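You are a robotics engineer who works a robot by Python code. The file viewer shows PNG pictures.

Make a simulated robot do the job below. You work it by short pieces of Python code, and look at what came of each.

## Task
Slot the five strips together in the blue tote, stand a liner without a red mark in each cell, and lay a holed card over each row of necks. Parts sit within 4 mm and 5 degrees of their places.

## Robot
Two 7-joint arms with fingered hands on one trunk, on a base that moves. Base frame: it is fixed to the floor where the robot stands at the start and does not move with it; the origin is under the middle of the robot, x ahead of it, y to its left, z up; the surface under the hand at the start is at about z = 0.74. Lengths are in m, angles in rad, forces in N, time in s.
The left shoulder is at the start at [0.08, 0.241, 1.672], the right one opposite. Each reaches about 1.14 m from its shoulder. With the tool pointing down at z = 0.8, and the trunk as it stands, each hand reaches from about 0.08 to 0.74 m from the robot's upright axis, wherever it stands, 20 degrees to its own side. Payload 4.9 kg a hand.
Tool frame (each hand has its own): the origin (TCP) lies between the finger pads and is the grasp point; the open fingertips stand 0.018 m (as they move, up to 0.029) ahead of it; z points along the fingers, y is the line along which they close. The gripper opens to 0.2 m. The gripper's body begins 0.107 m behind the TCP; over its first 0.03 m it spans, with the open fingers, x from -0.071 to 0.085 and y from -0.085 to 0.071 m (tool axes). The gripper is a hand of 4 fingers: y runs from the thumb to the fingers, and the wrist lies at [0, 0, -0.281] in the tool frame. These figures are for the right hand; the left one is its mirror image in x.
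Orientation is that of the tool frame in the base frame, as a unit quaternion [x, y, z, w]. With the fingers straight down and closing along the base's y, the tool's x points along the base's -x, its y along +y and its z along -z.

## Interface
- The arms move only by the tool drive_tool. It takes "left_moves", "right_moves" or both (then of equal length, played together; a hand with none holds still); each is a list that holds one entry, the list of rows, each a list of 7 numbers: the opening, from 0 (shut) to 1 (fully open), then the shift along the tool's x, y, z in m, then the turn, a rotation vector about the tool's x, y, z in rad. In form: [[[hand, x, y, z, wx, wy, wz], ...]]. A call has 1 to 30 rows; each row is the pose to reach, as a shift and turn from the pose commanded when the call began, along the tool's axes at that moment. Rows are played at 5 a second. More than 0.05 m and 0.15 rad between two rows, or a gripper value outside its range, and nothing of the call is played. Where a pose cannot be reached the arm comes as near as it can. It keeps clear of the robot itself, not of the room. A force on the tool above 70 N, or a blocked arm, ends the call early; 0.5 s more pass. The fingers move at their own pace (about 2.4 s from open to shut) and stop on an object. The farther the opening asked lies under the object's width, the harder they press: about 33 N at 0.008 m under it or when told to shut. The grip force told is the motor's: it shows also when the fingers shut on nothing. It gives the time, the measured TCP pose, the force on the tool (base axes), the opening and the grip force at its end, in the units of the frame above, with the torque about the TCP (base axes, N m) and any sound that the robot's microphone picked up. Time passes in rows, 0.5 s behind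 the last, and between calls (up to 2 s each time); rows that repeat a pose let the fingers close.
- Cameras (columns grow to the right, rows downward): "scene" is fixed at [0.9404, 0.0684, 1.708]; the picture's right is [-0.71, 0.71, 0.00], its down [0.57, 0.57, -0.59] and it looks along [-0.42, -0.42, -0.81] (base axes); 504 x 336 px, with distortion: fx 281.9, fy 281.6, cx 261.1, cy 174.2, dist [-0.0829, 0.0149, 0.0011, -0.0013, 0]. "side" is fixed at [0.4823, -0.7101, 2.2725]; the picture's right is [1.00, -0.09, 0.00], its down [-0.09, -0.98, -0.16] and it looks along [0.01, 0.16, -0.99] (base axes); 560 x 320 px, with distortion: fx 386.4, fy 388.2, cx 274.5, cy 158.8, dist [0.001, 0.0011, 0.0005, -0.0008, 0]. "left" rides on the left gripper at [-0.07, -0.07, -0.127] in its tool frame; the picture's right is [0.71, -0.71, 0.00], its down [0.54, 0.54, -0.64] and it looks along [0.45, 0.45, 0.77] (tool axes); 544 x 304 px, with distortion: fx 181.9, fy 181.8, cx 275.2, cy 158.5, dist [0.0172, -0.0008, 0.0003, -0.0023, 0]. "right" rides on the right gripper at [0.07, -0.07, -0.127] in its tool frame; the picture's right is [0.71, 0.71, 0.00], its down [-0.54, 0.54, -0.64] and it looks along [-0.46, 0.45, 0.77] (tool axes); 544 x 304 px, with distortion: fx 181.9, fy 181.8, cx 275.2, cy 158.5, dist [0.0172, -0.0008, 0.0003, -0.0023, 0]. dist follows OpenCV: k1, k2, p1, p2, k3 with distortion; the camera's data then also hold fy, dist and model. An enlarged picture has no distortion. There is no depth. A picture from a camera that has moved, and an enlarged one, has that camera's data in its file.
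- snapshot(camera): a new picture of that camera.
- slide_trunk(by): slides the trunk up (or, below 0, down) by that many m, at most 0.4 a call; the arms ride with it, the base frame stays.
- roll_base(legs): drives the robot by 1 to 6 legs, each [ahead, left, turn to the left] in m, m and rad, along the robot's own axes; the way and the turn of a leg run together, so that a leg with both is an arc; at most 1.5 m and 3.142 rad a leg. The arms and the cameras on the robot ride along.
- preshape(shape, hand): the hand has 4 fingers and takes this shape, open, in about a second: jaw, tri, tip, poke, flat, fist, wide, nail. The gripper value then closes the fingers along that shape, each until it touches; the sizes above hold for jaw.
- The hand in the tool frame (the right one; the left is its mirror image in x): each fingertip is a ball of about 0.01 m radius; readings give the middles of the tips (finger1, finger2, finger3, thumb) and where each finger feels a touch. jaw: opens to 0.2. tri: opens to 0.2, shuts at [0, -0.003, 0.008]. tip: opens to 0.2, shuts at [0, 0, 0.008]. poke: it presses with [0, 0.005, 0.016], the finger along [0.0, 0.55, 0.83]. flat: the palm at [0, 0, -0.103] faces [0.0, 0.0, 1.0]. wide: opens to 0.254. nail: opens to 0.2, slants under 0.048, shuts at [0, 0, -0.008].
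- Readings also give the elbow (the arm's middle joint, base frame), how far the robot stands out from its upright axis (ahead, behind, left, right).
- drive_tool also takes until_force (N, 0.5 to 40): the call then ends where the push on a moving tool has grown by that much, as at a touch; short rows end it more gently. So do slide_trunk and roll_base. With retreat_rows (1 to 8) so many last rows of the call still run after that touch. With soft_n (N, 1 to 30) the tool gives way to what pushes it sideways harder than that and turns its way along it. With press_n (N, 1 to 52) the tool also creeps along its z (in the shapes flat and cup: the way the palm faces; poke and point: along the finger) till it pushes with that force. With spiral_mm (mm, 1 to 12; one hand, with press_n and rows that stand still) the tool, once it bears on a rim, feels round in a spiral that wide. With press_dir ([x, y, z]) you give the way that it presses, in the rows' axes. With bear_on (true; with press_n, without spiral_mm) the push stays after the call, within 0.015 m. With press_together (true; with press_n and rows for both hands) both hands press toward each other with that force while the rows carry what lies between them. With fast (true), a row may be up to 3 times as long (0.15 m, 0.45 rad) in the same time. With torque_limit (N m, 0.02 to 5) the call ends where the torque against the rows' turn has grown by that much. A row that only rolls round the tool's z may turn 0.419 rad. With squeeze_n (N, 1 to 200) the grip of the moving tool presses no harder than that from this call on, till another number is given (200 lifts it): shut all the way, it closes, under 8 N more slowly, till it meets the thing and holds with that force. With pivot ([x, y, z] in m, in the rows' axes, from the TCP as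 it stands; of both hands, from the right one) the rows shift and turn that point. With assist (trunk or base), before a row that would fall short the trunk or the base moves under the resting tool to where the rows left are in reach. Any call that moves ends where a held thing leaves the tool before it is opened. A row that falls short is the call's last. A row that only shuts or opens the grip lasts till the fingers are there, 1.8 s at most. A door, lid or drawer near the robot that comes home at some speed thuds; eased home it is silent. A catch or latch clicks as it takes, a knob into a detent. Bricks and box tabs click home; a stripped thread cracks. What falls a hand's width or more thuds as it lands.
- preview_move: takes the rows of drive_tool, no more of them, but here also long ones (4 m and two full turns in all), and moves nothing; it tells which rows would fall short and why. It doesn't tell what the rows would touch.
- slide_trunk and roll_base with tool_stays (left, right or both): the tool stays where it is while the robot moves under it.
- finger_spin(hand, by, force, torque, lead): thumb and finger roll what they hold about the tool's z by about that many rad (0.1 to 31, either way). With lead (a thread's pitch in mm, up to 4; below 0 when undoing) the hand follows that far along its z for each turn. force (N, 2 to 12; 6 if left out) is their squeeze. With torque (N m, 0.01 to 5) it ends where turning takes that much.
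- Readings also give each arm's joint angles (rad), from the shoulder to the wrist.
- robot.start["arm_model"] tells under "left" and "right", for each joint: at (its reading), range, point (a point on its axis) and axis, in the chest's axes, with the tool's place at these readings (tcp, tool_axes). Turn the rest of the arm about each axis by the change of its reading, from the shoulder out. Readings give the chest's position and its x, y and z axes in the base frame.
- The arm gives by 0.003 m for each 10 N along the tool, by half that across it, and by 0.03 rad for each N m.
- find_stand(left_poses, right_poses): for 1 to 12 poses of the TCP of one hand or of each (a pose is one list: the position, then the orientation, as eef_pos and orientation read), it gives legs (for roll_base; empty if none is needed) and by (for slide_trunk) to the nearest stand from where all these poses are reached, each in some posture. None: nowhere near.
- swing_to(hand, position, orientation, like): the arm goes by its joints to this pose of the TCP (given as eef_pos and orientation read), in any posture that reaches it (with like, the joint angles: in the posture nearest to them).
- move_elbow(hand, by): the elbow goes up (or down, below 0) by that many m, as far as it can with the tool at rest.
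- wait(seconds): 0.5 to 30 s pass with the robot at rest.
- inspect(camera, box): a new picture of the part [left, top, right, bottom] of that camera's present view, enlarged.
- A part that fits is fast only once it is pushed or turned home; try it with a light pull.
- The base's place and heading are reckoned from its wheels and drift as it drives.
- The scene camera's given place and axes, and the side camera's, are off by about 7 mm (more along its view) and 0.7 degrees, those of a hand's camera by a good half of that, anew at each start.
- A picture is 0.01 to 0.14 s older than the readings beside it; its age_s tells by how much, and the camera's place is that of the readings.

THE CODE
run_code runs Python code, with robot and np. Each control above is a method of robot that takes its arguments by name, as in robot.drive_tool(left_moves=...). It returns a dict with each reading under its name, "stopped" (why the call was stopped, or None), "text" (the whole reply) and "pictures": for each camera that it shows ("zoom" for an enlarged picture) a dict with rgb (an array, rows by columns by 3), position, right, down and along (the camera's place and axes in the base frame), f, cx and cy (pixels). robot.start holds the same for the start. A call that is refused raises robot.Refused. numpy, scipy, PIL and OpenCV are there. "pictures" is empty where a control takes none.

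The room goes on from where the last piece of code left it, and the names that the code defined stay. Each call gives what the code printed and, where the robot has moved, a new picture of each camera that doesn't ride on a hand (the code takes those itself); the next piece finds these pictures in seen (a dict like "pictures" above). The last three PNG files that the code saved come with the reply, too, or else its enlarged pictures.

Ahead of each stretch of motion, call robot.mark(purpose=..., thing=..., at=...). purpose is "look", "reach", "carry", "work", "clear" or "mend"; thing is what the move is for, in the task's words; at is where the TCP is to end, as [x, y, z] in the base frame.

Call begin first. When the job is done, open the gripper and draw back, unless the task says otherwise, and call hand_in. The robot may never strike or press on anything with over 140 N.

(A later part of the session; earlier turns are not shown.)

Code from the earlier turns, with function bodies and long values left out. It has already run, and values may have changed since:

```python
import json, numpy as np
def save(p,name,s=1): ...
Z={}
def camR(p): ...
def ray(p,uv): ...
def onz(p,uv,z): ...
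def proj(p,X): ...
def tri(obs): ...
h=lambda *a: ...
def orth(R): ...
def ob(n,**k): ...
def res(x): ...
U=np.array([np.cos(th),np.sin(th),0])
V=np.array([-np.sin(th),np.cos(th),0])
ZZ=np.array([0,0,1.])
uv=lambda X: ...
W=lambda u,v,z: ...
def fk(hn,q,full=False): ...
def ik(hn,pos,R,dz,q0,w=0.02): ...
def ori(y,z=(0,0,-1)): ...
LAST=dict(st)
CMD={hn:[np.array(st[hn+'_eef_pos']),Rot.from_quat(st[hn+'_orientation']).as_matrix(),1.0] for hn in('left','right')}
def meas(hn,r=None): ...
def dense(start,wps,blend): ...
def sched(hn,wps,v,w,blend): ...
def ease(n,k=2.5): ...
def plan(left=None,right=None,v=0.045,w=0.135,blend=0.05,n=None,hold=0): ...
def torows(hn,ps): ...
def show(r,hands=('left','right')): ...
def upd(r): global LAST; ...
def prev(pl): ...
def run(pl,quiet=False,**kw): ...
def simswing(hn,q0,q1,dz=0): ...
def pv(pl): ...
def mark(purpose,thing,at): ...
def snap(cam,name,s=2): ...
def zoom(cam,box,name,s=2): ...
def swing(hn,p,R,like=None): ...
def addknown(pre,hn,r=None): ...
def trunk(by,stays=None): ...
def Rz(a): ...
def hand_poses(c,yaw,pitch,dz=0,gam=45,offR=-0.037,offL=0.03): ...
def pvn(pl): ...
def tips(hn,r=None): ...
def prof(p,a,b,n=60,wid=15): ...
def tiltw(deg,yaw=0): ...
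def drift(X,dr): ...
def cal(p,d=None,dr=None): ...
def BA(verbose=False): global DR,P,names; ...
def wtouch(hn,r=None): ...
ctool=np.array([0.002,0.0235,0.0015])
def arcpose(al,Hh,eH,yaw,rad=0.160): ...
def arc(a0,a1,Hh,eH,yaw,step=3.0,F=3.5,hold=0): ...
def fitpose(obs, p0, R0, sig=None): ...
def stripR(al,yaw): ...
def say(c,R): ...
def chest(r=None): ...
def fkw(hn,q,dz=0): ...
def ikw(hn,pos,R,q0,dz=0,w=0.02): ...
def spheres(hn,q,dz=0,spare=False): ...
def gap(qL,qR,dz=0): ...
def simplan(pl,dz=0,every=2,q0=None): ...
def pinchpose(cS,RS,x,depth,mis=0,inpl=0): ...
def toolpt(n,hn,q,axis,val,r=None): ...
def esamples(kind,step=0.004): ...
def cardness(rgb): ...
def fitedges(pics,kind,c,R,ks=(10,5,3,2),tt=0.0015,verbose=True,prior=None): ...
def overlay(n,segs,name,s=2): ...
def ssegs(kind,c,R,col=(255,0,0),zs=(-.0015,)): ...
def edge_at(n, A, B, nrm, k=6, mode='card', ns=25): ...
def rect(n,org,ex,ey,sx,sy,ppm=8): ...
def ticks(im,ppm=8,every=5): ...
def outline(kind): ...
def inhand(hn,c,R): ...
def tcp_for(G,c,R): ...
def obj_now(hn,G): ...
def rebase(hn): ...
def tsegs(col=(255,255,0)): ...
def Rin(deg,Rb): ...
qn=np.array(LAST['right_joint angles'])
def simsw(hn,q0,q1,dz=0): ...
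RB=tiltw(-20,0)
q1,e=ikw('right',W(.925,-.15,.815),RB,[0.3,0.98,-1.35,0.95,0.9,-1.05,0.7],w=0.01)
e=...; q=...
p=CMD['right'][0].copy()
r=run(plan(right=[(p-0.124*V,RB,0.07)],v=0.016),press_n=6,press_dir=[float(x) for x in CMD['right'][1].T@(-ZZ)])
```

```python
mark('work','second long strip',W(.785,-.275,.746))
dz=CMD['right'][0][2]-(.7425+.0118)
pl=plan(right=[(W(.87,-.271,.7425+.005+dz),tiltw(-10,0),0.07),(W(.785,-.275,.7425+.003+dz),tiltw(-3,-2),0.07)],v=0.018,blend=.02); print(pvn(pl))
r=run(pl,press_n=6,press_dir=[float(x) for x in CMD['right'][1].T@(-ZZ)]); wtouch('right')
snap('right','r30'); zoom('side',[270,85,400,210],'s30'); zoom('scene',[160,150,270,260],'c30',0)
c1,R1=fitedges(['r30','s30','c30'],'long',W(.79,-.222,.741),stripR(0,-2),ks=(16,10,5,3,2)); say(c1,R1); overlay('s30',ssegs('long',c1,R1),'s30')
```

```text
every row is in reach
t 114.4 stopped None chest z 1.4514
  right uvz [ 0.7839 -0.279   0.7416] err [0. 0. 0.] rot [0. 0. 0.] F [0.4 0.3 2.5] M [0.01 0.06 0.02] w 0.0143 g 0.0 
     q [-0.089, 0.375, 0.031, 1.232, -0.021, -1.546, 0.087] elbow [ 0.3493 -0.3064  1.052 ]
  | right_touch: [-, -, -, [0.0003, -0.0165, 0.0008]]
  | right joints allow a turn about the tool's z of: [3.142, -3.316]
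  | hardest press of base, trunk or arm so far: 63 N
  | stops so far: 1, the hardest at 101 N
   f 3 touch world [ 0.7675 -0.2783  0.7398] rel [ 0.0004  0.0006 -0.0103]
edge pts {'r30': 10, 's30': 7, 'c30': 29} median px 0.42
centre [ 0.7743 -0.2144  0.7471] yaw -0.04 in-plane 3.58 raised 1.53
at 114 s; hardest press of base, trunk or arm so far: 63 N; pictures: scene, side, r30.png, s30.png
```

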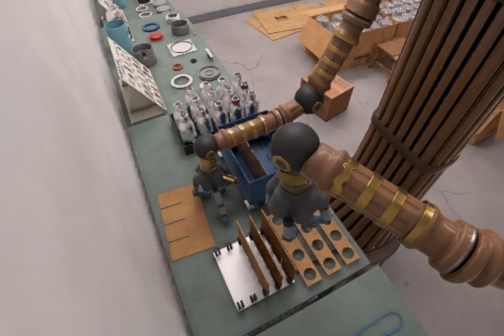

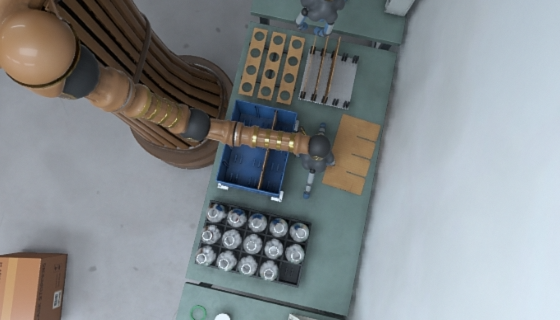

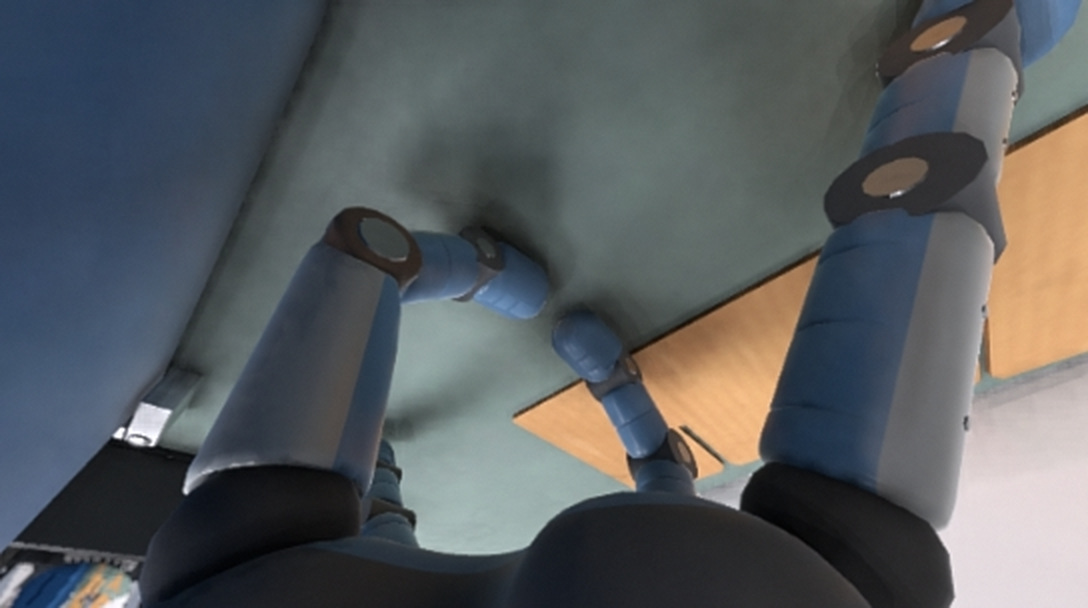

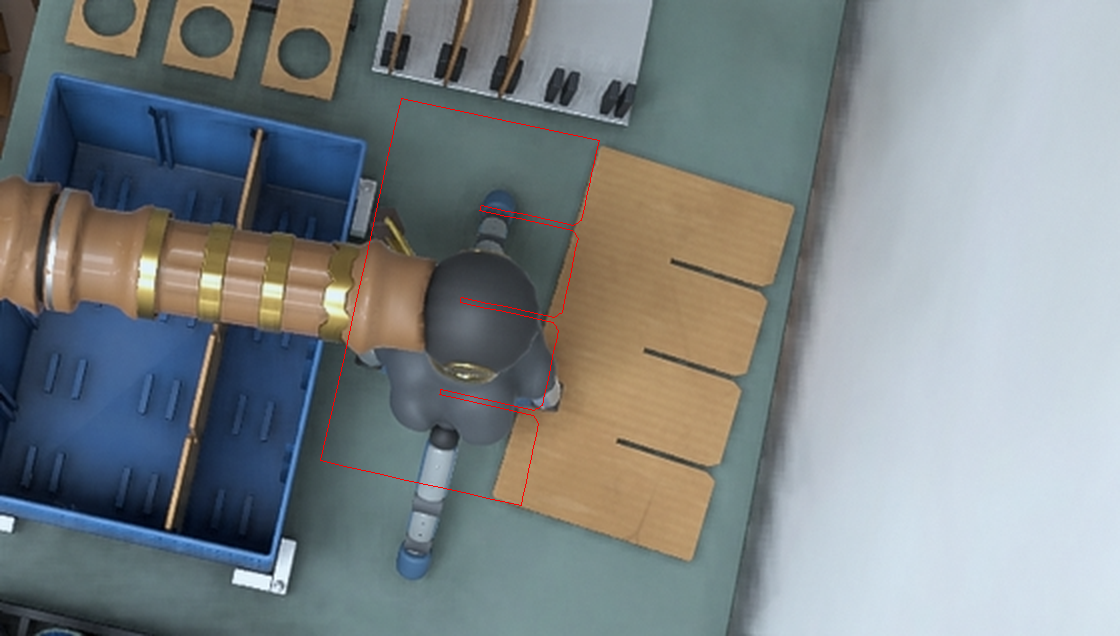

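```python
q=cal(Z['s30']); print([uv(onz(q,h(*a),.7424))[:2] for a in [(602,146),(795,207),(691,561),(492,496),(644,350)]])
c1,R1=fitedges(['r30','s30','c30'],'long',W(.922,-.232,.741),stripR(0,-5),ks=(10,5,3,2)); say(c1,R1); cB,RBs=c1,R1
qa,e=ikw('right',W(.82,-.275,.81),tiltw(-6,-2),LAST['right_joint angles'])
q1,e=ikw('right',W(.885,-.265,.80),tiltw(-10,-3),[0.45,0.9,-1.3,0.9,0.85,-1.15,0.5],w=0.01); print(qa,q1,e); simsw('right',qa,q1)
```

```text
[array([ 0.8597, -0.0658]), array([ 1.0196, -0.0811]), array([ 0.9914, -0.3758]), array([ 0.8303, -0.3601]), array([ 0.9241, -0.2208])]
edge pts {'r30': 100, 's30': 206, 'c30': 186} median px 0.44
centre [ 0.9245 -0.2207  0.7407] yaw -5.18 in-plane -0.06 raised 1.77
[-0.0857  0.44    0.034   1.2926 -0.0205 -1.6254  0.0894] [ 0.4977  0.8779 -1.3557  1.0634  0.765  -1.2567  0.6289] 2.786808934102143e-05
   0.0 [ 0.82  -0.275  0.81 ] z [ 0.1  -0.   -0.99] el [ 0.38 -0.3   1.06]
   0.25 [ 0.8801 -0.2084  0.8535] z [ 0.21  0.06 -0.98] el [ 0.42 -0.32  1.09]
   0.5 [ 0.9064 -0.1776  0.8678] z [ 0.25  0.09 -0.96] el [ 0.45 -0.35  1.12]
   0.75 [ 0.9067 -0.1937  0.8471] z [ 0.24  0.06 -0.97] el [ 0.47 -0.39  1.15]
   1.0 [ 0.885 -0.265  0.8  ] z [ 0.17 -0.01 -0.98] el [ 0.48 -0.45  1.17]
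at 114 s; hardest press of base, trunk or arm so far: 63 N; pictures: none, as the robot has not moved
```

```python
mark('mend','second long strip',W(.915,-.245,.748))
rebase('right'); p,R,_=CMD['right']
r=run(plan(right=[(p+[0,0,.03]+.008*U,R,0.07),(W(.82,-.275,.81),tiltw(-6,-2),0.07)],v=0.035,blend=.015))
RB=tiltw(-11,-3)
q1,e=ikw('right',W(.895,-.255,.81),RB,[0.45,0.9,-1.3,0.9,0.85,-1.15,0.5],w=0.01)
r=swing('right',W(.895,-.255,.81),RB,q1)
pl=plan(right=[(W(.922,-.24,.775),RB,.07),(W(.925,-.238,.760),RB,.07)],v=.025,blend=.01); print(pvn(pl))
r=run(pl); p=CMD['right'][0]
r=run({'right':[[p-[0,0,d],RB,0.07] for d in (.004,.008,.011,.014,.017,.020)]},until_force=3); wtouch('right')
snap('right','r31')
```

```text
t 116.2 stopped None chest z 1.4523
  right uvz [ 0.8196 -0.2755  0.8075] err [-0.0004 -0.0005 -0.0025] rot [-0.0007  0.0026 -0.0039] F [0.1 0.8 0.9] M [0.01 0.03 0.01] w 0.0139 g 0.1 
     q [-0.091, 0.435, 0.03, 1.299, -0.024, -1.628, 0.101] elbow [ 0.3745 -0.3023  1.063 ]
  | right joints allow a turn about the tool's z of: [3.142, -3.316]
  | hardest press of base, trunk or arm so far: 63 N
  | stops so far: 1, the hardest at 101 N
t 119.9 stopped None chest z 1.4526
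  right uvz [ 0.8973 -0.2567  0.809 ] err [ 0.0023 -0.0017 -0.001 ] rot [ 0.0007 -0.0037  0.0011] F [ 0.3 -0.  -0.1] M [-0.02 -0.02 -0.02] w 0.0139 g 0.1 
     q [0.471, 0.857, -1.292, 1.08, 0.707, -1.281, 0.628] elbow [ 0.4777 -0.4412  1.1697]
  | hardest press of base, trunk or arm so far: 63 N
  | stops so far: 1, the hardest at 101 N
every row is in reach
t 121.8 stopped None chest z 1.4526
  right uvz [ 0.9241 -0.2365  0.7609] err [-0.0009  0.0015  0.0009] rot [-0.0013 -0.0024  0.0053] F [-0.2  0.   0. ] M [-0.02  0.02  0.  ] w 0.0139 g 0.1 
     q [0.271, 0.89, -1.22, 0.745, 0.757, -1.11, 0.545] elbow [ 0.5022 -0.3756  1.1842]
  | right joints allow a turn about the tool's z of: [2.618, -3.665]
  | hardest press of base, trunk or arm so far: 63 N
  | stops so far: 1, the hardest at 101 N
t 123.5 stopped stopped in row 6 (right hand): the force on the tool changed by as much as was asked; the commanded pose now lies on the row's line, as far along as the tool got chest z 1.4526
  right uvz [ 0.9258 -0.2374  0.7477] err [0. 0. 0.] rot [0. 0. 0.] F [0.3 0.6 1.9] M [ 0.    0.03 -0.03] w 0.014 g 0.1 
     q [0.239, 0.89, -1.203, 0.681, 0.766, -1.075, 0.518] elbow [ 0.5042 -0.3669  1.1801]
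  | right_touch: [-, -, -, [0.0004, -0.0186, 0.0011]]
  | right joints allow a turn about the tool's z of: [2.618, -3.491]
  | hardest press of base, trunk or arm so far: 63 N
  | stops so far: 1, the hardest at 101 N
  | stopped in row 6 (right hand): the force on the tool changed by as much as was asked; the commanded pose now lies on the row's line, as far along as the tool got
   f 3 touch world [ 0.9078 -0.236   0.743 ] rel [-0.0005  0.0007 -0.0094]
at 123 s; hardest press of base, trunk or arm so far: 63 N; pictures: scene, side, r31.png
```

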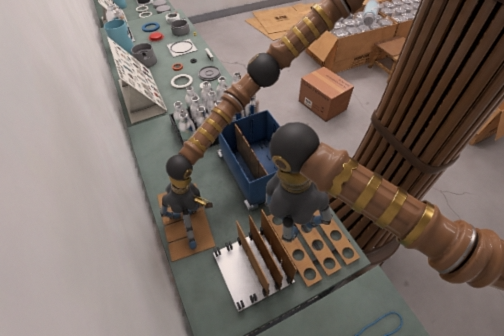

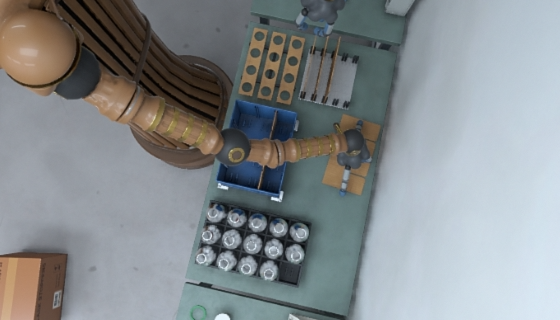

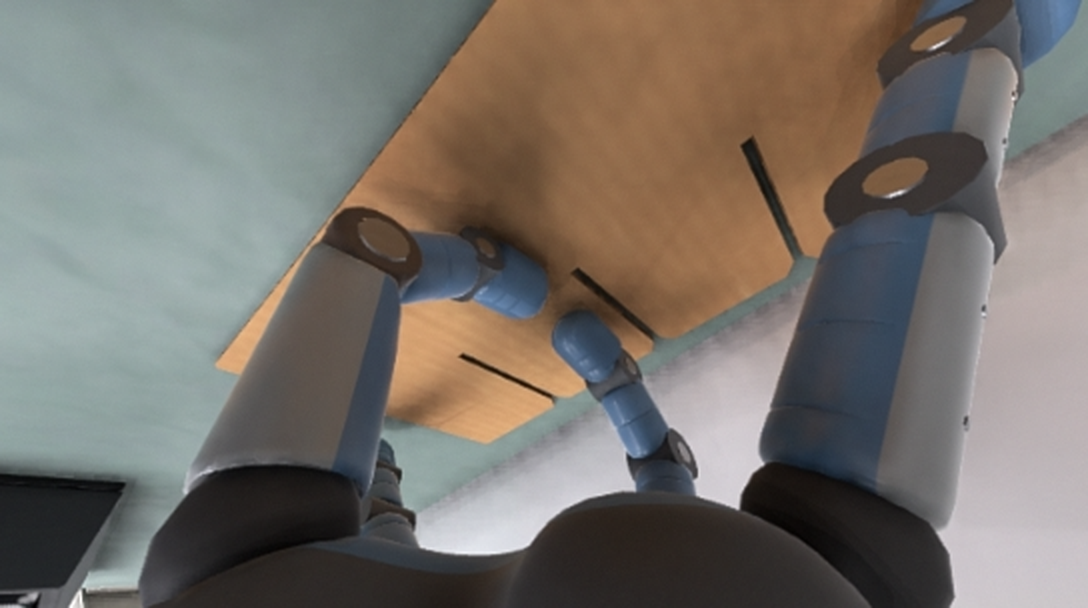

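```python
mark('work','second long strip',W(.783,-.238,.746))
dn=lambda: [float(x) for x in CMD['right'][1].T@(-ZZ)]
p=CMD['right'][0].copy()
r=run({'right':[[p-[0,0,d],RB,.07] for d in (.001,.002,.002,.002)]},press_n=10,press_dir=dn(),quiet=True)
p=CMD['right'][0].copy()
r=run(plan(right=[(p-.05*U-[0,0,.0012],tiltw(-7,-3),0.07)],v=0.012),press_n=10,press_dir=dn()); wtouch('right')
snap('right','r32',0); zoom('side',[270,85,400,210],'s32',0); zoom('scene',[150,150,270,270],'c32',0)
c1,R1=fitedges(['r32','s32','c32'],'long',cB-.05*U,stripR(0,-5),ks=(8,5,3,2)); say(c1,R1)
if abs(uv(c1)[0]-.875)<.008 and r['right_ft_force'][2]>5:
    p=CMD['right'][0].copy()
    r=run(plan(right=[(W(.783,uv(p)[1],p[2]-.0015),tiltw(-2,-3),0.07)],v=0.012),press_n=10,press_dir=dn()); wtouch('right')
snap('right','r33'); zoom('side',[270,85,400,210],'s33',0); zoom('scene',[150,150,270,270],'c33',0)
c1,R1=fitedges(['r33','s33','c33'],'long',W(uv(meas('right')[0])[0],-.221,.741),stripR(0,-5),ks=(10,5,3,2)); say(c1,R1); overlay('s33',ssegs('long',c1,R1),'s33')
```

```text
t 126.5 stopped None chest z 1.4523
  right uvz [ 0.8768 -0.2387  0.7475] err [0. 0. 0.] rot [0. 0. 0.] F [ 2.5 -0.6 11. ] M [0.02 0.17 0.  ] w 0.0142 g 0.1 
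     q [0.356, 0.819, -1.23, 0.888, 0.716, -1.213, 0.574] elbow [ 0.4775 -0.3975  1.1578]
  | right_touch: [-, -, -, [-0.0001, -0.0188, 0.0008]]
  | right joints allow a turn about the tool's z of: [2.618, -3.665]
  | hardest press of base, trunk or arm so far: 63 N
  | stops so far: 1, the hardest at 101 N
   f 3 touch world [ 0.8583 -0.2378  0.7443] rel [-0.0003 -0.0004 -0.009 ]
edge pts {'r32': 134, 's32': 185, 'c32': 167} median px 0.43
centre [ 0.8966 -0.2211  0.7397] yaw -5.82 in-plane 0.05 raised 0.26
edge pts {'r33': 134, 's33': 185, 'c33': 167} median px 0.42
centre [ 0.8966 -0.2211  0.7397] yaw -5.82 in-plane 0.05 raised 0.27
at 127 s; hardest press of base, trunk or arm so far: 63 N; pictures: scene, side, r33.png, s33.png
```

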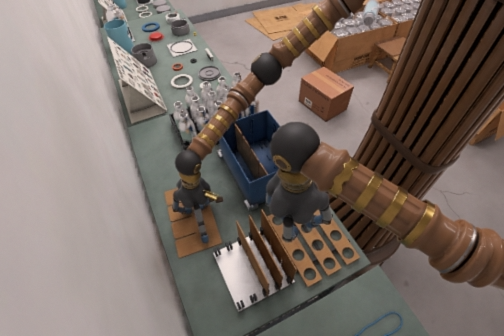

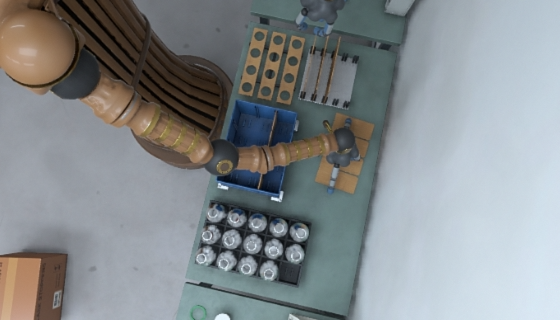

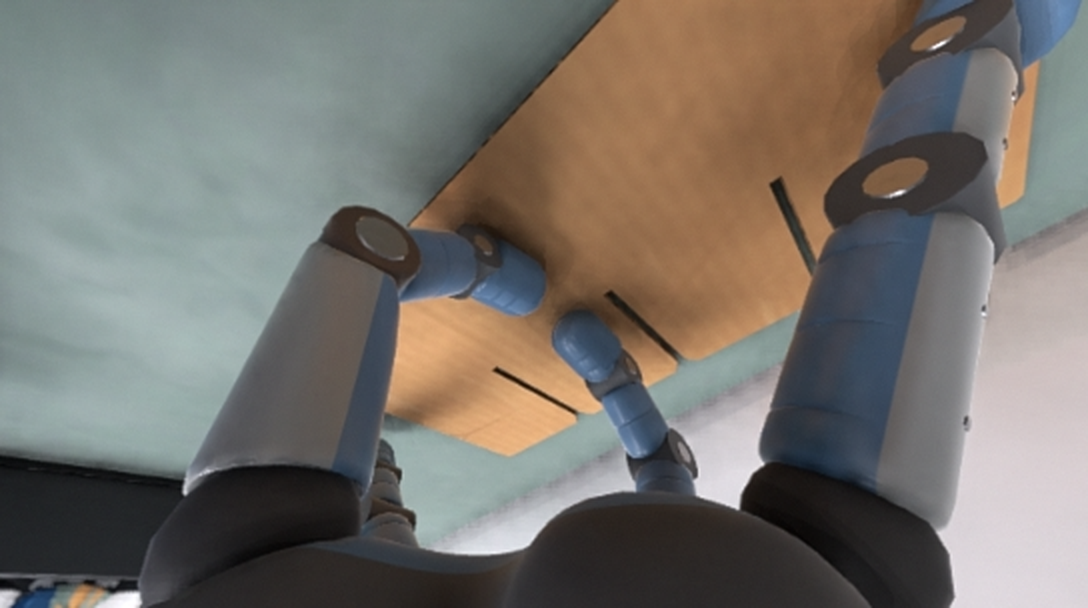

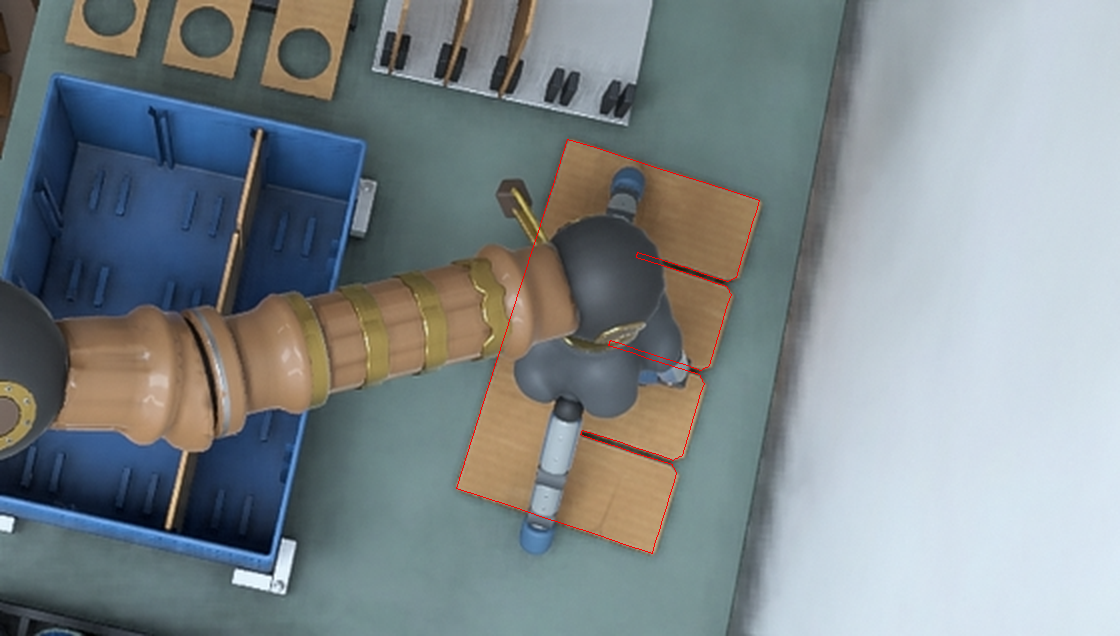

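```python
cB=c1; p=CMD['right'][0].copy(); u0=uv(meas('right')[0])[0]
r=run(plan(right=[(p-.04*U,CMD['right'][1],0.07)],v=0.005),press_n=13,press_dir=dn()); wtouch('right')
snap('right','r34'); zoom('side',[270,85,400,210],'s34',0); zoom('scene',[150,150,270,270],'c34',0)
q=cal(Z['s34'])
best=None
for sh in (0.04,0.03,0.02,0.01):
    c1,R1=fitedges(['r34','s34','c34'],'long',cB-sh*U,stripR(0,-6),ks=(6,3,2)); say(c1,R1)
```

```text
t 129.2 stopped None chest z 1.4523
  right uvz [ 0.8368 -0.2381  0.7465] err [0. 0. 0.] rot [0. 0. 0.] F [ 3.   0.8 13.9] M [0.04 0.24 0.  ] w 0.0141 g 0.1 
     q [0.478, 0.737, -1.274, 1.087, 0.635, -1.292, 0.627] elbow [ 0.4427 -0.4261  1.1282]
  | right_touch: [-, -, -, [-0.0001, -0.017, 0.0013]]
  | right joints allow a turn about the tool's z of: [2.618, -3.84]
  | hardest press of base, trunk or arm so far: 63 N
  | stops so far: 1, the hardest at 101 N
   f 3 touch world [ 0.8201 -0.2373  0.743 ] rel [ 0.0005  0.0004 -0.0103]
edge pts {'r34': 60, 's34': 62, 'c34': 56} median px 0.22
centre [ 0.8668 -0.2187  0.74  ] yaw -6.0 in-plane 0.42 raised -0.01
edge pts {'r34': 64, 's34': 66, 'c34': 57} median px 0.19
centre [ 0.8742 -0.2194  0.7399] yaw -6.1 in-plane 0.42 raised 0.16
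edge pts {'r34': 148, 's34': 171, 'c34': 169} median px 0.43
centre [ 0.8889 -0.221   0.7396] yaw -6.02 in-plane 0.41 raised 0.71
edge pts {'r34': 148, 's34': 171, 'c34': 169} median px 0.41
centre [ 0.8889 -0.221   0.7397] yaw -6.03 in-plane 0.41 raised 0.67
at 130 s; hardest press of base, trunk or arm so far: 63 N; pictures: scene, side, r34.png
```

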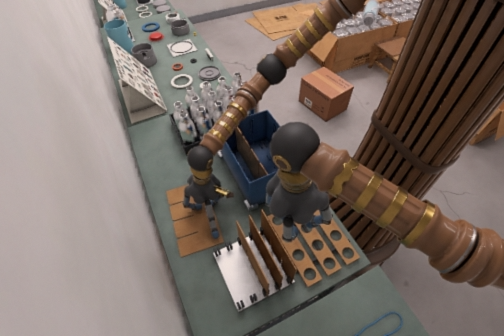

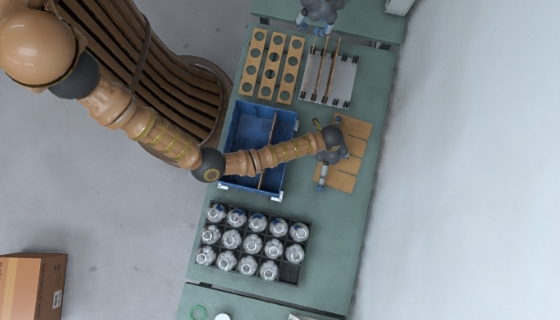

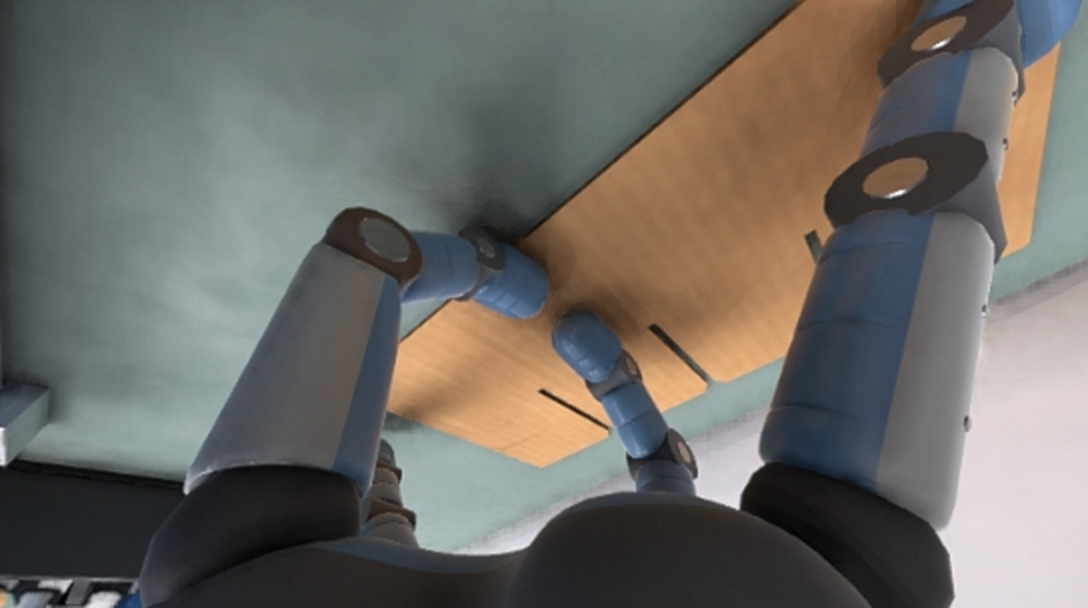

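```python
cB=c1; mark('mend','second long strip',W(.955,-.20,.755))
rebase('right'); p,R,_=CMD['right']; RB=tiltw(-21,-4)
pl=plan(right=[(p+[0,0,.028]+.01*U,R,.07),(W(.95,-.203,.785),RB,.07),(W(.955,-.202,.768),RB,.07)],v=.035,blend=.02); print(pvn(pl))
r=run(pl,quiet=True); p=CMD['right'][0]
r=run({'right':[[p-[0,0,d],RB,0.07] for d in (.004,.008,.011,.014,.017,.020,.023)]},until_force=3); wtouch('right')
if r.get('right_touch') and r['right_touch'][3] and r['right_touch'][3][1]<-.035:
    mark('work','second long strip',W(.84,-.202,.755))
    p=CMD['right'][0].copy()
    r=run({'right':[[p-[0,0,d],RB,.07] for d in (.001,.0015,.0015)]},press_n=7,press_dir=dn(),quiet=True)
    p=CMD['right'][0].copy()
    r=run(plan(right=[(p-.112*U,RB,0.07)],v=0.012),press_n=7,press_dir=dn()); wtouch('right')
snap('right','r35'); zoom('side',[270,85,400,210],'s35',0); zoom('scene',[150,150,270,270],'c35',0)
c1,R1=fitedges(['r35','s35','c35'],'long',cB-.108*U,stripR(0,-6),ks=(12,6,3,2)); say(c1,R1); overlay('s35',ssegs('long',c1,R1),'s35')
```

```text
every row is in reach
t 132.8 stopped stopped in row 3 (right hand): the force on the tool changed by as much as was asked; the commanded pose now lies on the row's line, as far along as the tool got chest z 1.4522
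  right uvz [ 0.954  -0.2018  0.7549] err [0. 0. 0.] rot [0. 0. 0.] F [-0.  -0.3  1. ] M [ 0.02  0.05 -0.01] w 0.0144 g 0.0 
     q [0.213, 0.852, -1.19, 0.744, 0.578, -0.976, 0.675] elbow [ 0.4931 -0.3544  1.1704]
  | right joints allow a turn about the tool's z of: [2.618, -3.84]
  | hardest press of base, trunk or arm so far: 63 N
  | stops so far: 1, the hardest at 101 N
  | stopped in row 3 (right hand): the force on the tool changed by as much as was asked; the commanded pose now lies on the row's line, as far along as the tool got
edge pts {'r35': 6, 's35': 17, 'c35': 28} median px 0.24
centre [ 0.7727 -0.2059  0.7429] yaw -8.71 in-plane -0.02 raised -3.26
at 133 s; hardest press of base, trunk or arm so far: 63 N; pictures: scene, side, r35.png, s35.png
```

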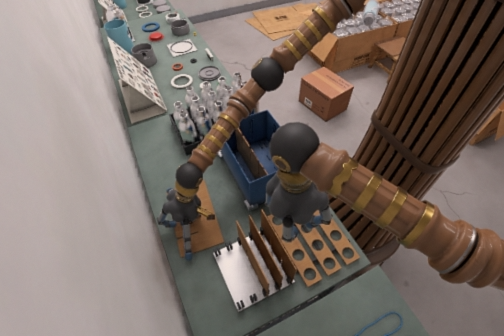

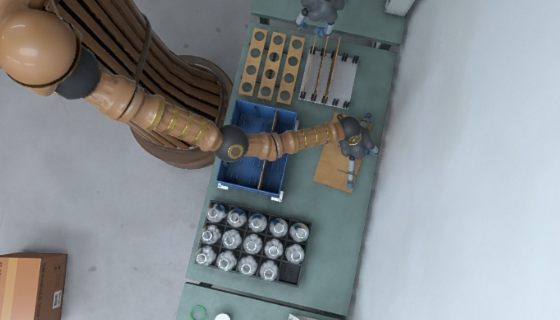

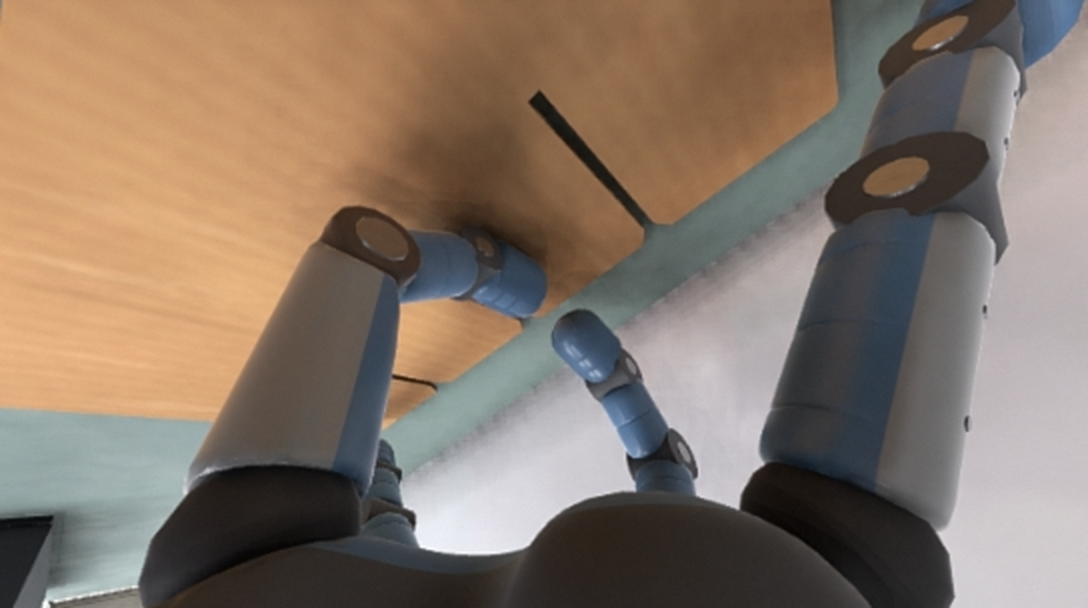

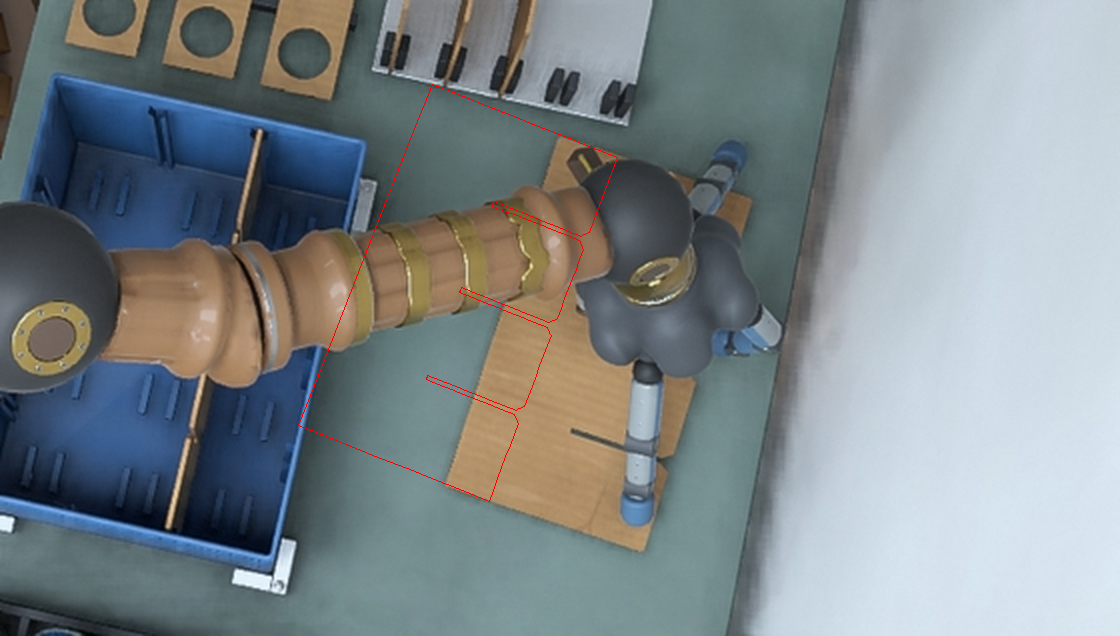

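```python
mark('work','second long strip',W(.842,-.202,.755))
p=CMD['right'][0].copy()
r=run({'right':[[p-[0,0,d],RB,.07] for d in (.001,.002,.002)]},press_n=7,press_dir=dn(),quiet=True); wtouch('right')
p=CMD['right'][0].copy()
r=run(plan(right=[(p-.112*U,RB,0.07)],v=0.012),press_n=7,press_dir=dn()); wtouch('right')
snap('right','r35'); zoom('side',[270,85,400,210],'s35',0); zoom('scene',[150,150,270,270],'c35',0)
c1,R1=fitedges(['r35','s35','c35'],'long',cB-.108*U,stripR(0,-6),ks=(12,6,3,2)); say(c1,R1); overlay('s35',ssegs('long',c1,R1),'s35')
```

```text
f 3 touch world [ 0.9095 -0.1985  0.7432] rel [-0.0262  0.0023 -0.0132]
t 136.8 stopped None chest z 1.453
  right uvz [ 0.8403 -0.2021  0.7543] err [0. 0. 0.] rot [0. 0. 0.] F [1.3 0.1 8.2] M [0.05 0.35 0.01] w 0.0129 g 0.0 
     q [0.543, 0.607, -1.3, 1.276, 0.33, -1.201, 0.775] elbow [ 0.3953 -0.4236  1.0905]
  | right_touch: [-, -, -, [0.0008, -0.0464, -0.0055]]
  | right joints allow a turn about the tool's z of: [2.618, -4.712]
  | hardest press of base, trunk or arm so far: 63 N
  | stops so far: 1, the hardest at 101 N
   f 3 touch world [ 0.7952 -0.198   0.7429] rel [-0.0271  0.0027 -0.0115]
edge pts {'r35': 148, 's35': 157, 'c35': 139} median px 0.6
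centre [ 0.7826 -0.2197  0.7404] yaw -7.29 in-plane 0.04 raised 0.21
at 137 s; hardest press of base, trunk or arm so far: 63 N; pictures: scene, side, r35.png, s35.png
```

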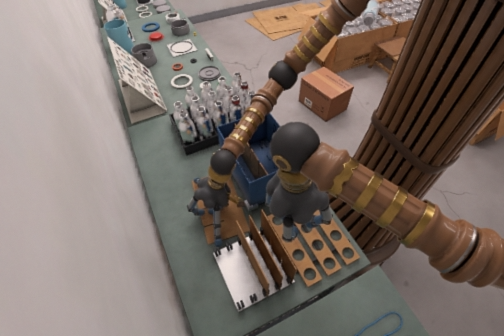

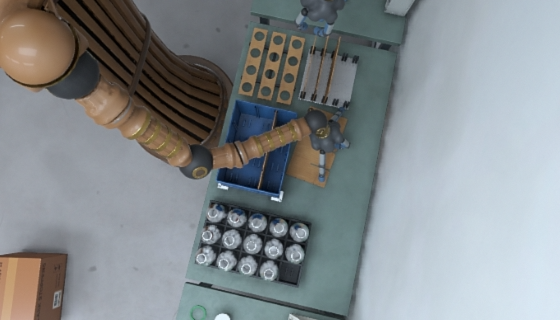

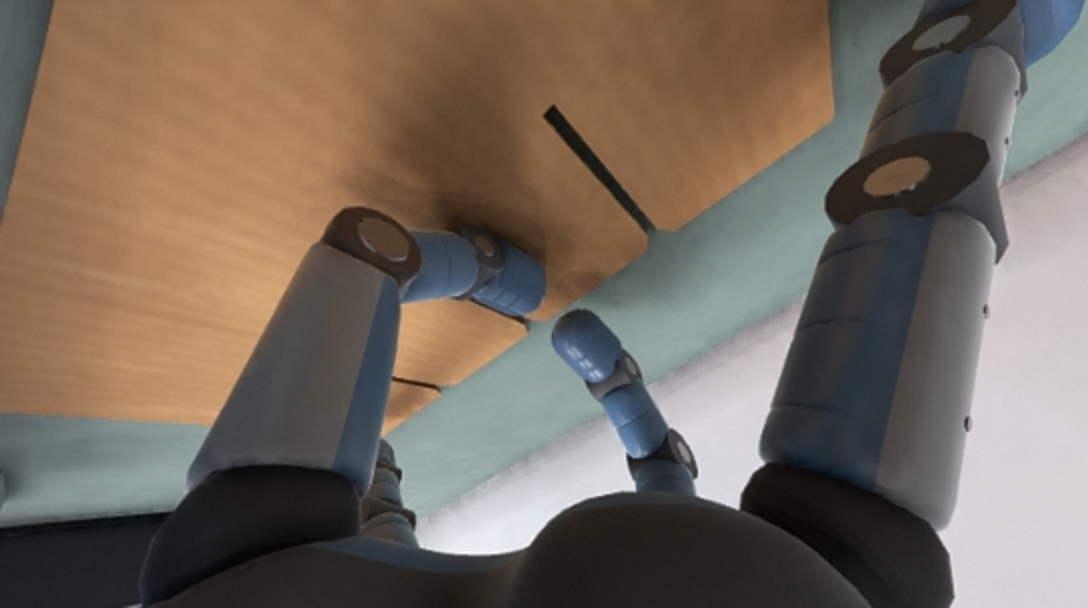

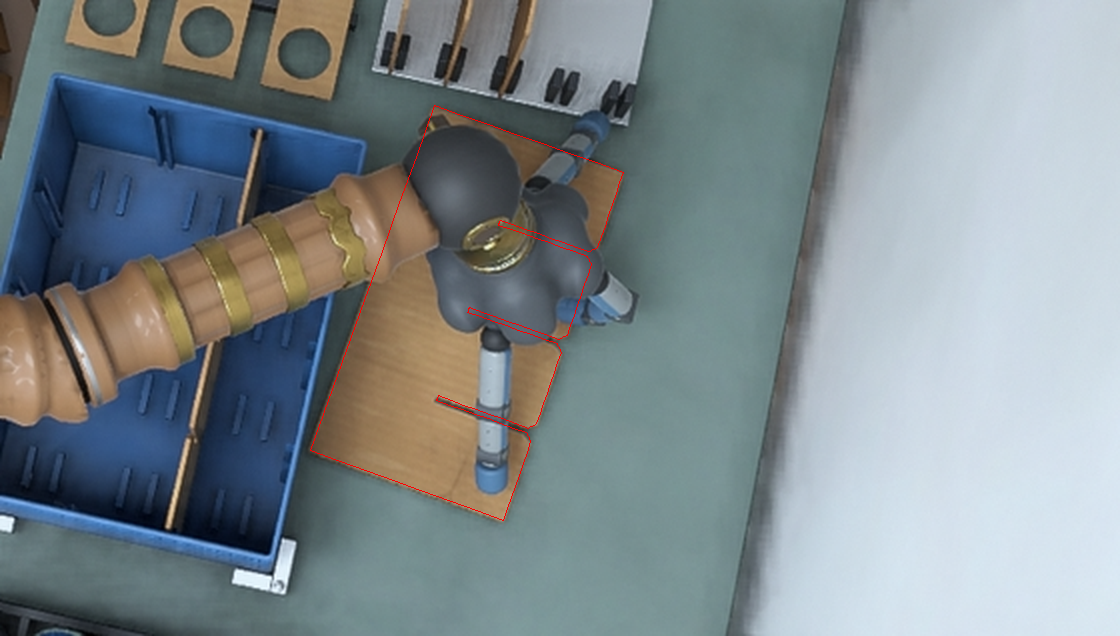

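```python
cB=c1; p=CMD['right'][0].copy()
r=run(plan(right=[(p-.018*U-.001*V,RB,0.07)],v=0.006),press_n=7,press_dir=dn()); wtouch('right')
snap('right','r36',0); zoom('side',[270,85,400,210],'s36',0); zoom('scene',[150,150,270,270],'c36',0)
c1,R1=fitedges(['r36','s36','c36'],'long',cB-.012*U,stripR(0,-5.5),ks=(10,6,3,2)); say(c1,R1); overlay('s36',ssegs('long',c1,R1),'s36')
print([uv(c1+R1@np.array(m)) for m in [(-.148,-.08,0),(.04,-.08,0),(-.148,.08,0)]])
```

```text
t 138.4 stopped None chest z 1.453
  right uvz [ 0.8228 -0.2032  0.7537] err [0. 0. 0.] rot [0. 0. 0.] F [ 1.9 -0.2  6.2] M [0.03 0.21 0.01] w 0.0144 g 0.1 
     q [0.59, 0.569, -1.323, 1.337, 0.29, -1.23, 0.775] elbow [ 0.3772 -0.4238  1.0825]
  | right_touch: [-, -, -, [-0.0003, -0.047, -0.006]]
  | right joints allow a turn about the tool's z of: [2.618, -4.712]
  | hardest press of base, trunk or arm so far: 63 N
  | stops so far: 1, the hardest at 101 N
   f 3 touch world [ 0.7769 -0.2003  0.7423] rel [-0.0275  0.0019 -0.013 ]
edge pts {'r36': 183, 's36': 159, 'c36': 132} median px 0.45
centre [ 0.7743 -0.2194  0.7419] yaw -7.51 in-plane -0.03 raised 0.24
[array([ 0.6757, -0.3557,  0.7416]), array([ 0.7003, -0.1693,  0.7416]), array([ 0.8343, -0.3766,  0.7423])]
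at 138 s; hardest press of base, trunk or arm so far: 63 N; pictures: scene, side, s36.png
```

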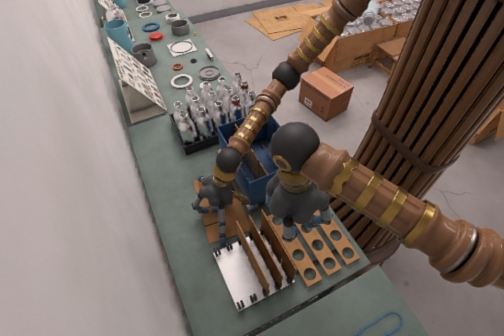

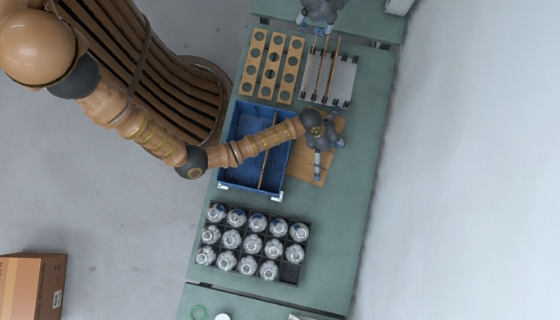

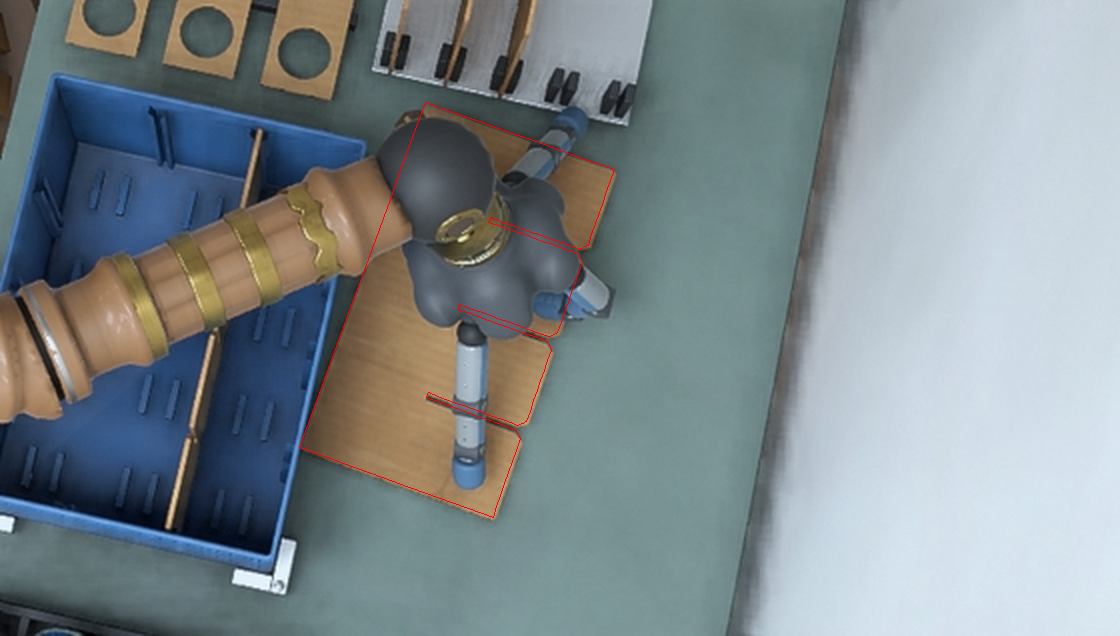

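```python
cB,RBs=c1,R1; yawB=-7.0; eH=Rz(np.radians(yawB))@U
Ce=cB+RBs@np.array([-.122,.08,0]); Rn=tiltw(5,-6)
pn=Ce+0.010*eH-Rn@ctool; pn[2]=.745; print(uv(pn))
mark('reach','second long strip (slotted edge)',pn)
rebase('right'); p,R,_=CMD['right']
pl=plan(right=[(p+[0,0,.028]-.01*V,R,.09),(pn+[0,0,.035],Rn,.2),(pn+[0,0,.012],Rn,.2)],v=.04,blend=.02); print(pvn(pl))
r=run(pl,quiet=True); p=CMD['right'][0]
r=run({'right':[[p-[0,0,d],Rn,0.2] for d in (.004,.008,.010,.012,.014,.016,.018)]},until_force=2.5); wtouch('right')
p=CMD['right'][0].copy()
mark('work','second long strip',pn-.012*eH)
r=run({'right':[[p-eH*d-[0,0,.0008],Rn,0.2] for d in (.003,.006,.008,.010,.012,.014,.016,.018,.020,.022)]},until_force=5.5); wtouch('right')
snap('right','r37'); zoom('right',[230,100,340,190],'r37a')
```

```text
[ 0.8243 -0.3516  0.745 ]
every row is in reach
t 142.7 stopped stopped in row 6 (right hand): the force on the tool changed by as much as was asked; the commanded pose now lies on the row's line, as far along as the tool got chest z 1.4535
  right uvz [ 0.825  -0.351   0.7438] err [0. 0. 0.] rot [0. 0. 0.] F [-0.4  0.7 -0.1] M [ 0.01 -0.01  0.01] w 0.0405 g 0.1 
     q [0.492, 0.785, -1.121, 0.871, 0.742, -1.417, 0.393] elbow [ 0.4568 -0.4432  1.1472]
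  | right_touch: [-, [0.0002, 0.0302, 0.0004], -, -]
  | right joints allow a turn about the tool's z of: [2.793, -3.491]
  | hardest press of base, trunk or arm so far: 63 N
  | stops so far: 1, the hardest at 101 N
  | stopped in row 6 (right hand): the force on the tool changed by as much as was asked; the commanded pose now lies on the row's line, as far along as the tool got
   f 1 touch world [ 0.855  -0.3538  0.741 ] rel [-0.      0.0003 -0.0085]
t 144.5 stopped stopped in row 7 (right hand): the force on the tool changed by as much as was asked; the commanded pose now lies on the row's line, as far along as the tool got chest z 1.4535
  right uvz [ 0.8157 -0.3491  0.7442] err [0. 0. 0.] rot [0. 0. 0.] F [1.1 0.2 3.6] M [-0.01 -0.08 -0.04] w 0.0397 g 0.0 
     q [0.517, 0.764, -1.129, 0.918, 0.721, -1.44, 0.408] elbow [ 0.4481 -0.4458  1.1434]
  | right_touch: [-, [-0.0005, 0.028, 0.0005], -, -]
  | right joints allow a turn about the tool's z of: [2.793, -3.491]
  | hardest press of base, trunk or arm so far: 63 N
  | stops so far: 1, the hardest at 101 N
  | stopped in row 7 (right hand): the force on the tool changed by as much as was asked; the commanded pose now lies on the row's line, as far along as the tool got
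   f 1 touch world [ 0.8434 -0.3525  0.7414] rel [-0.0023 -0.0002 -0.0084]
at 145 s; hardest press of base, trunk or arm so far: 63 N; pictures: scene, side, r37.png, r37a.png
```

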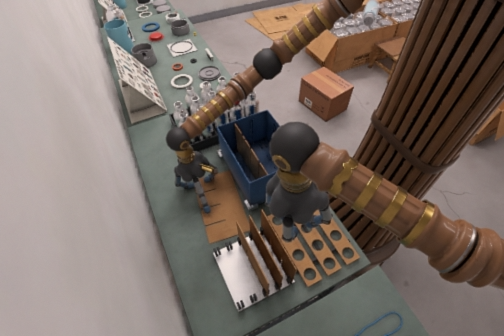

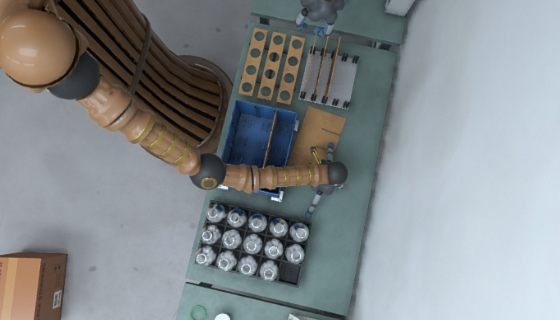

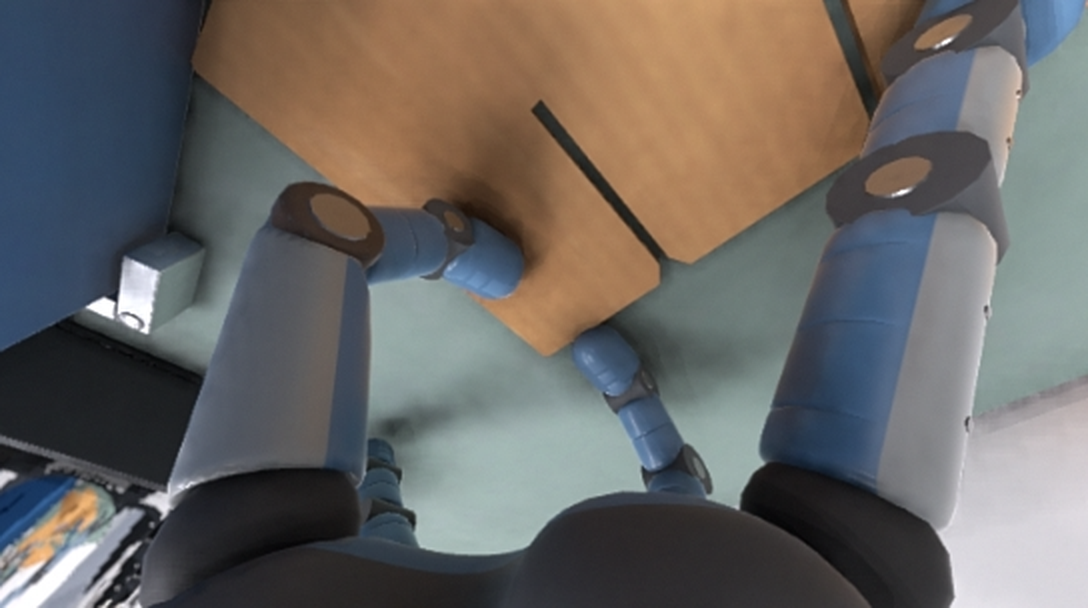

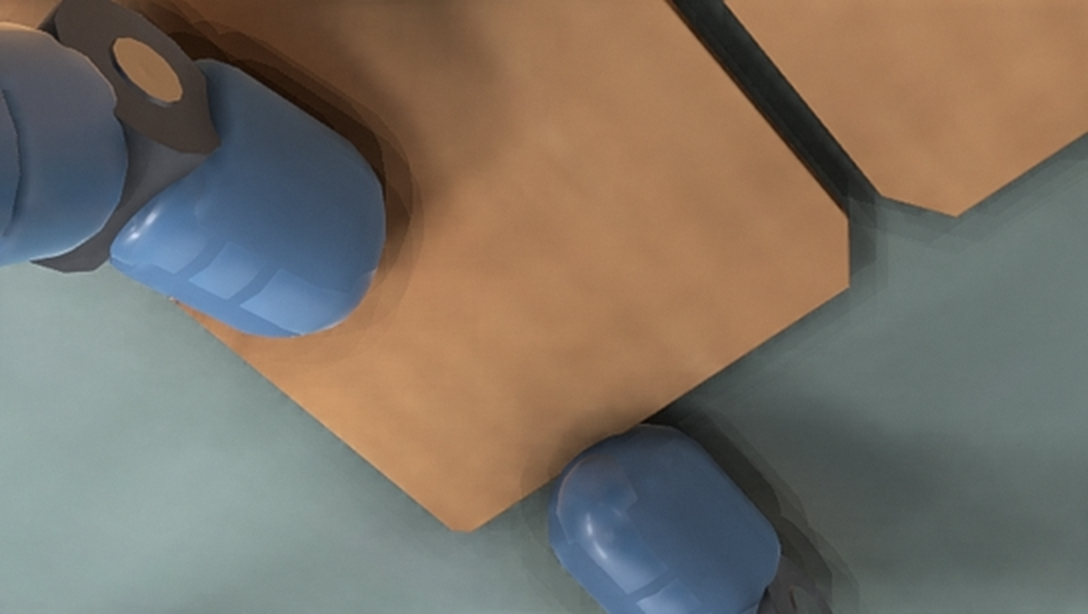

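```python
print(ctool, eH, yawB, uv(cB))
p,R=meas('right'); print(uv(p))
snap('right','r_now',2); snap('scene','s_now',2); snap('side','d_now',2)
```

```text
[0.002  0.0235 0.0015] [ 0.9092 -0.4163  0.    ] -7.0 [ 0.7743 -0.2194  0.7419]
[ 0.8157 -0.3491  0.7442]
at 145 s; hardest press of base, trunk or arm so far: 63 N; pictures: r_now.png, s_now.png, d_now.png
```

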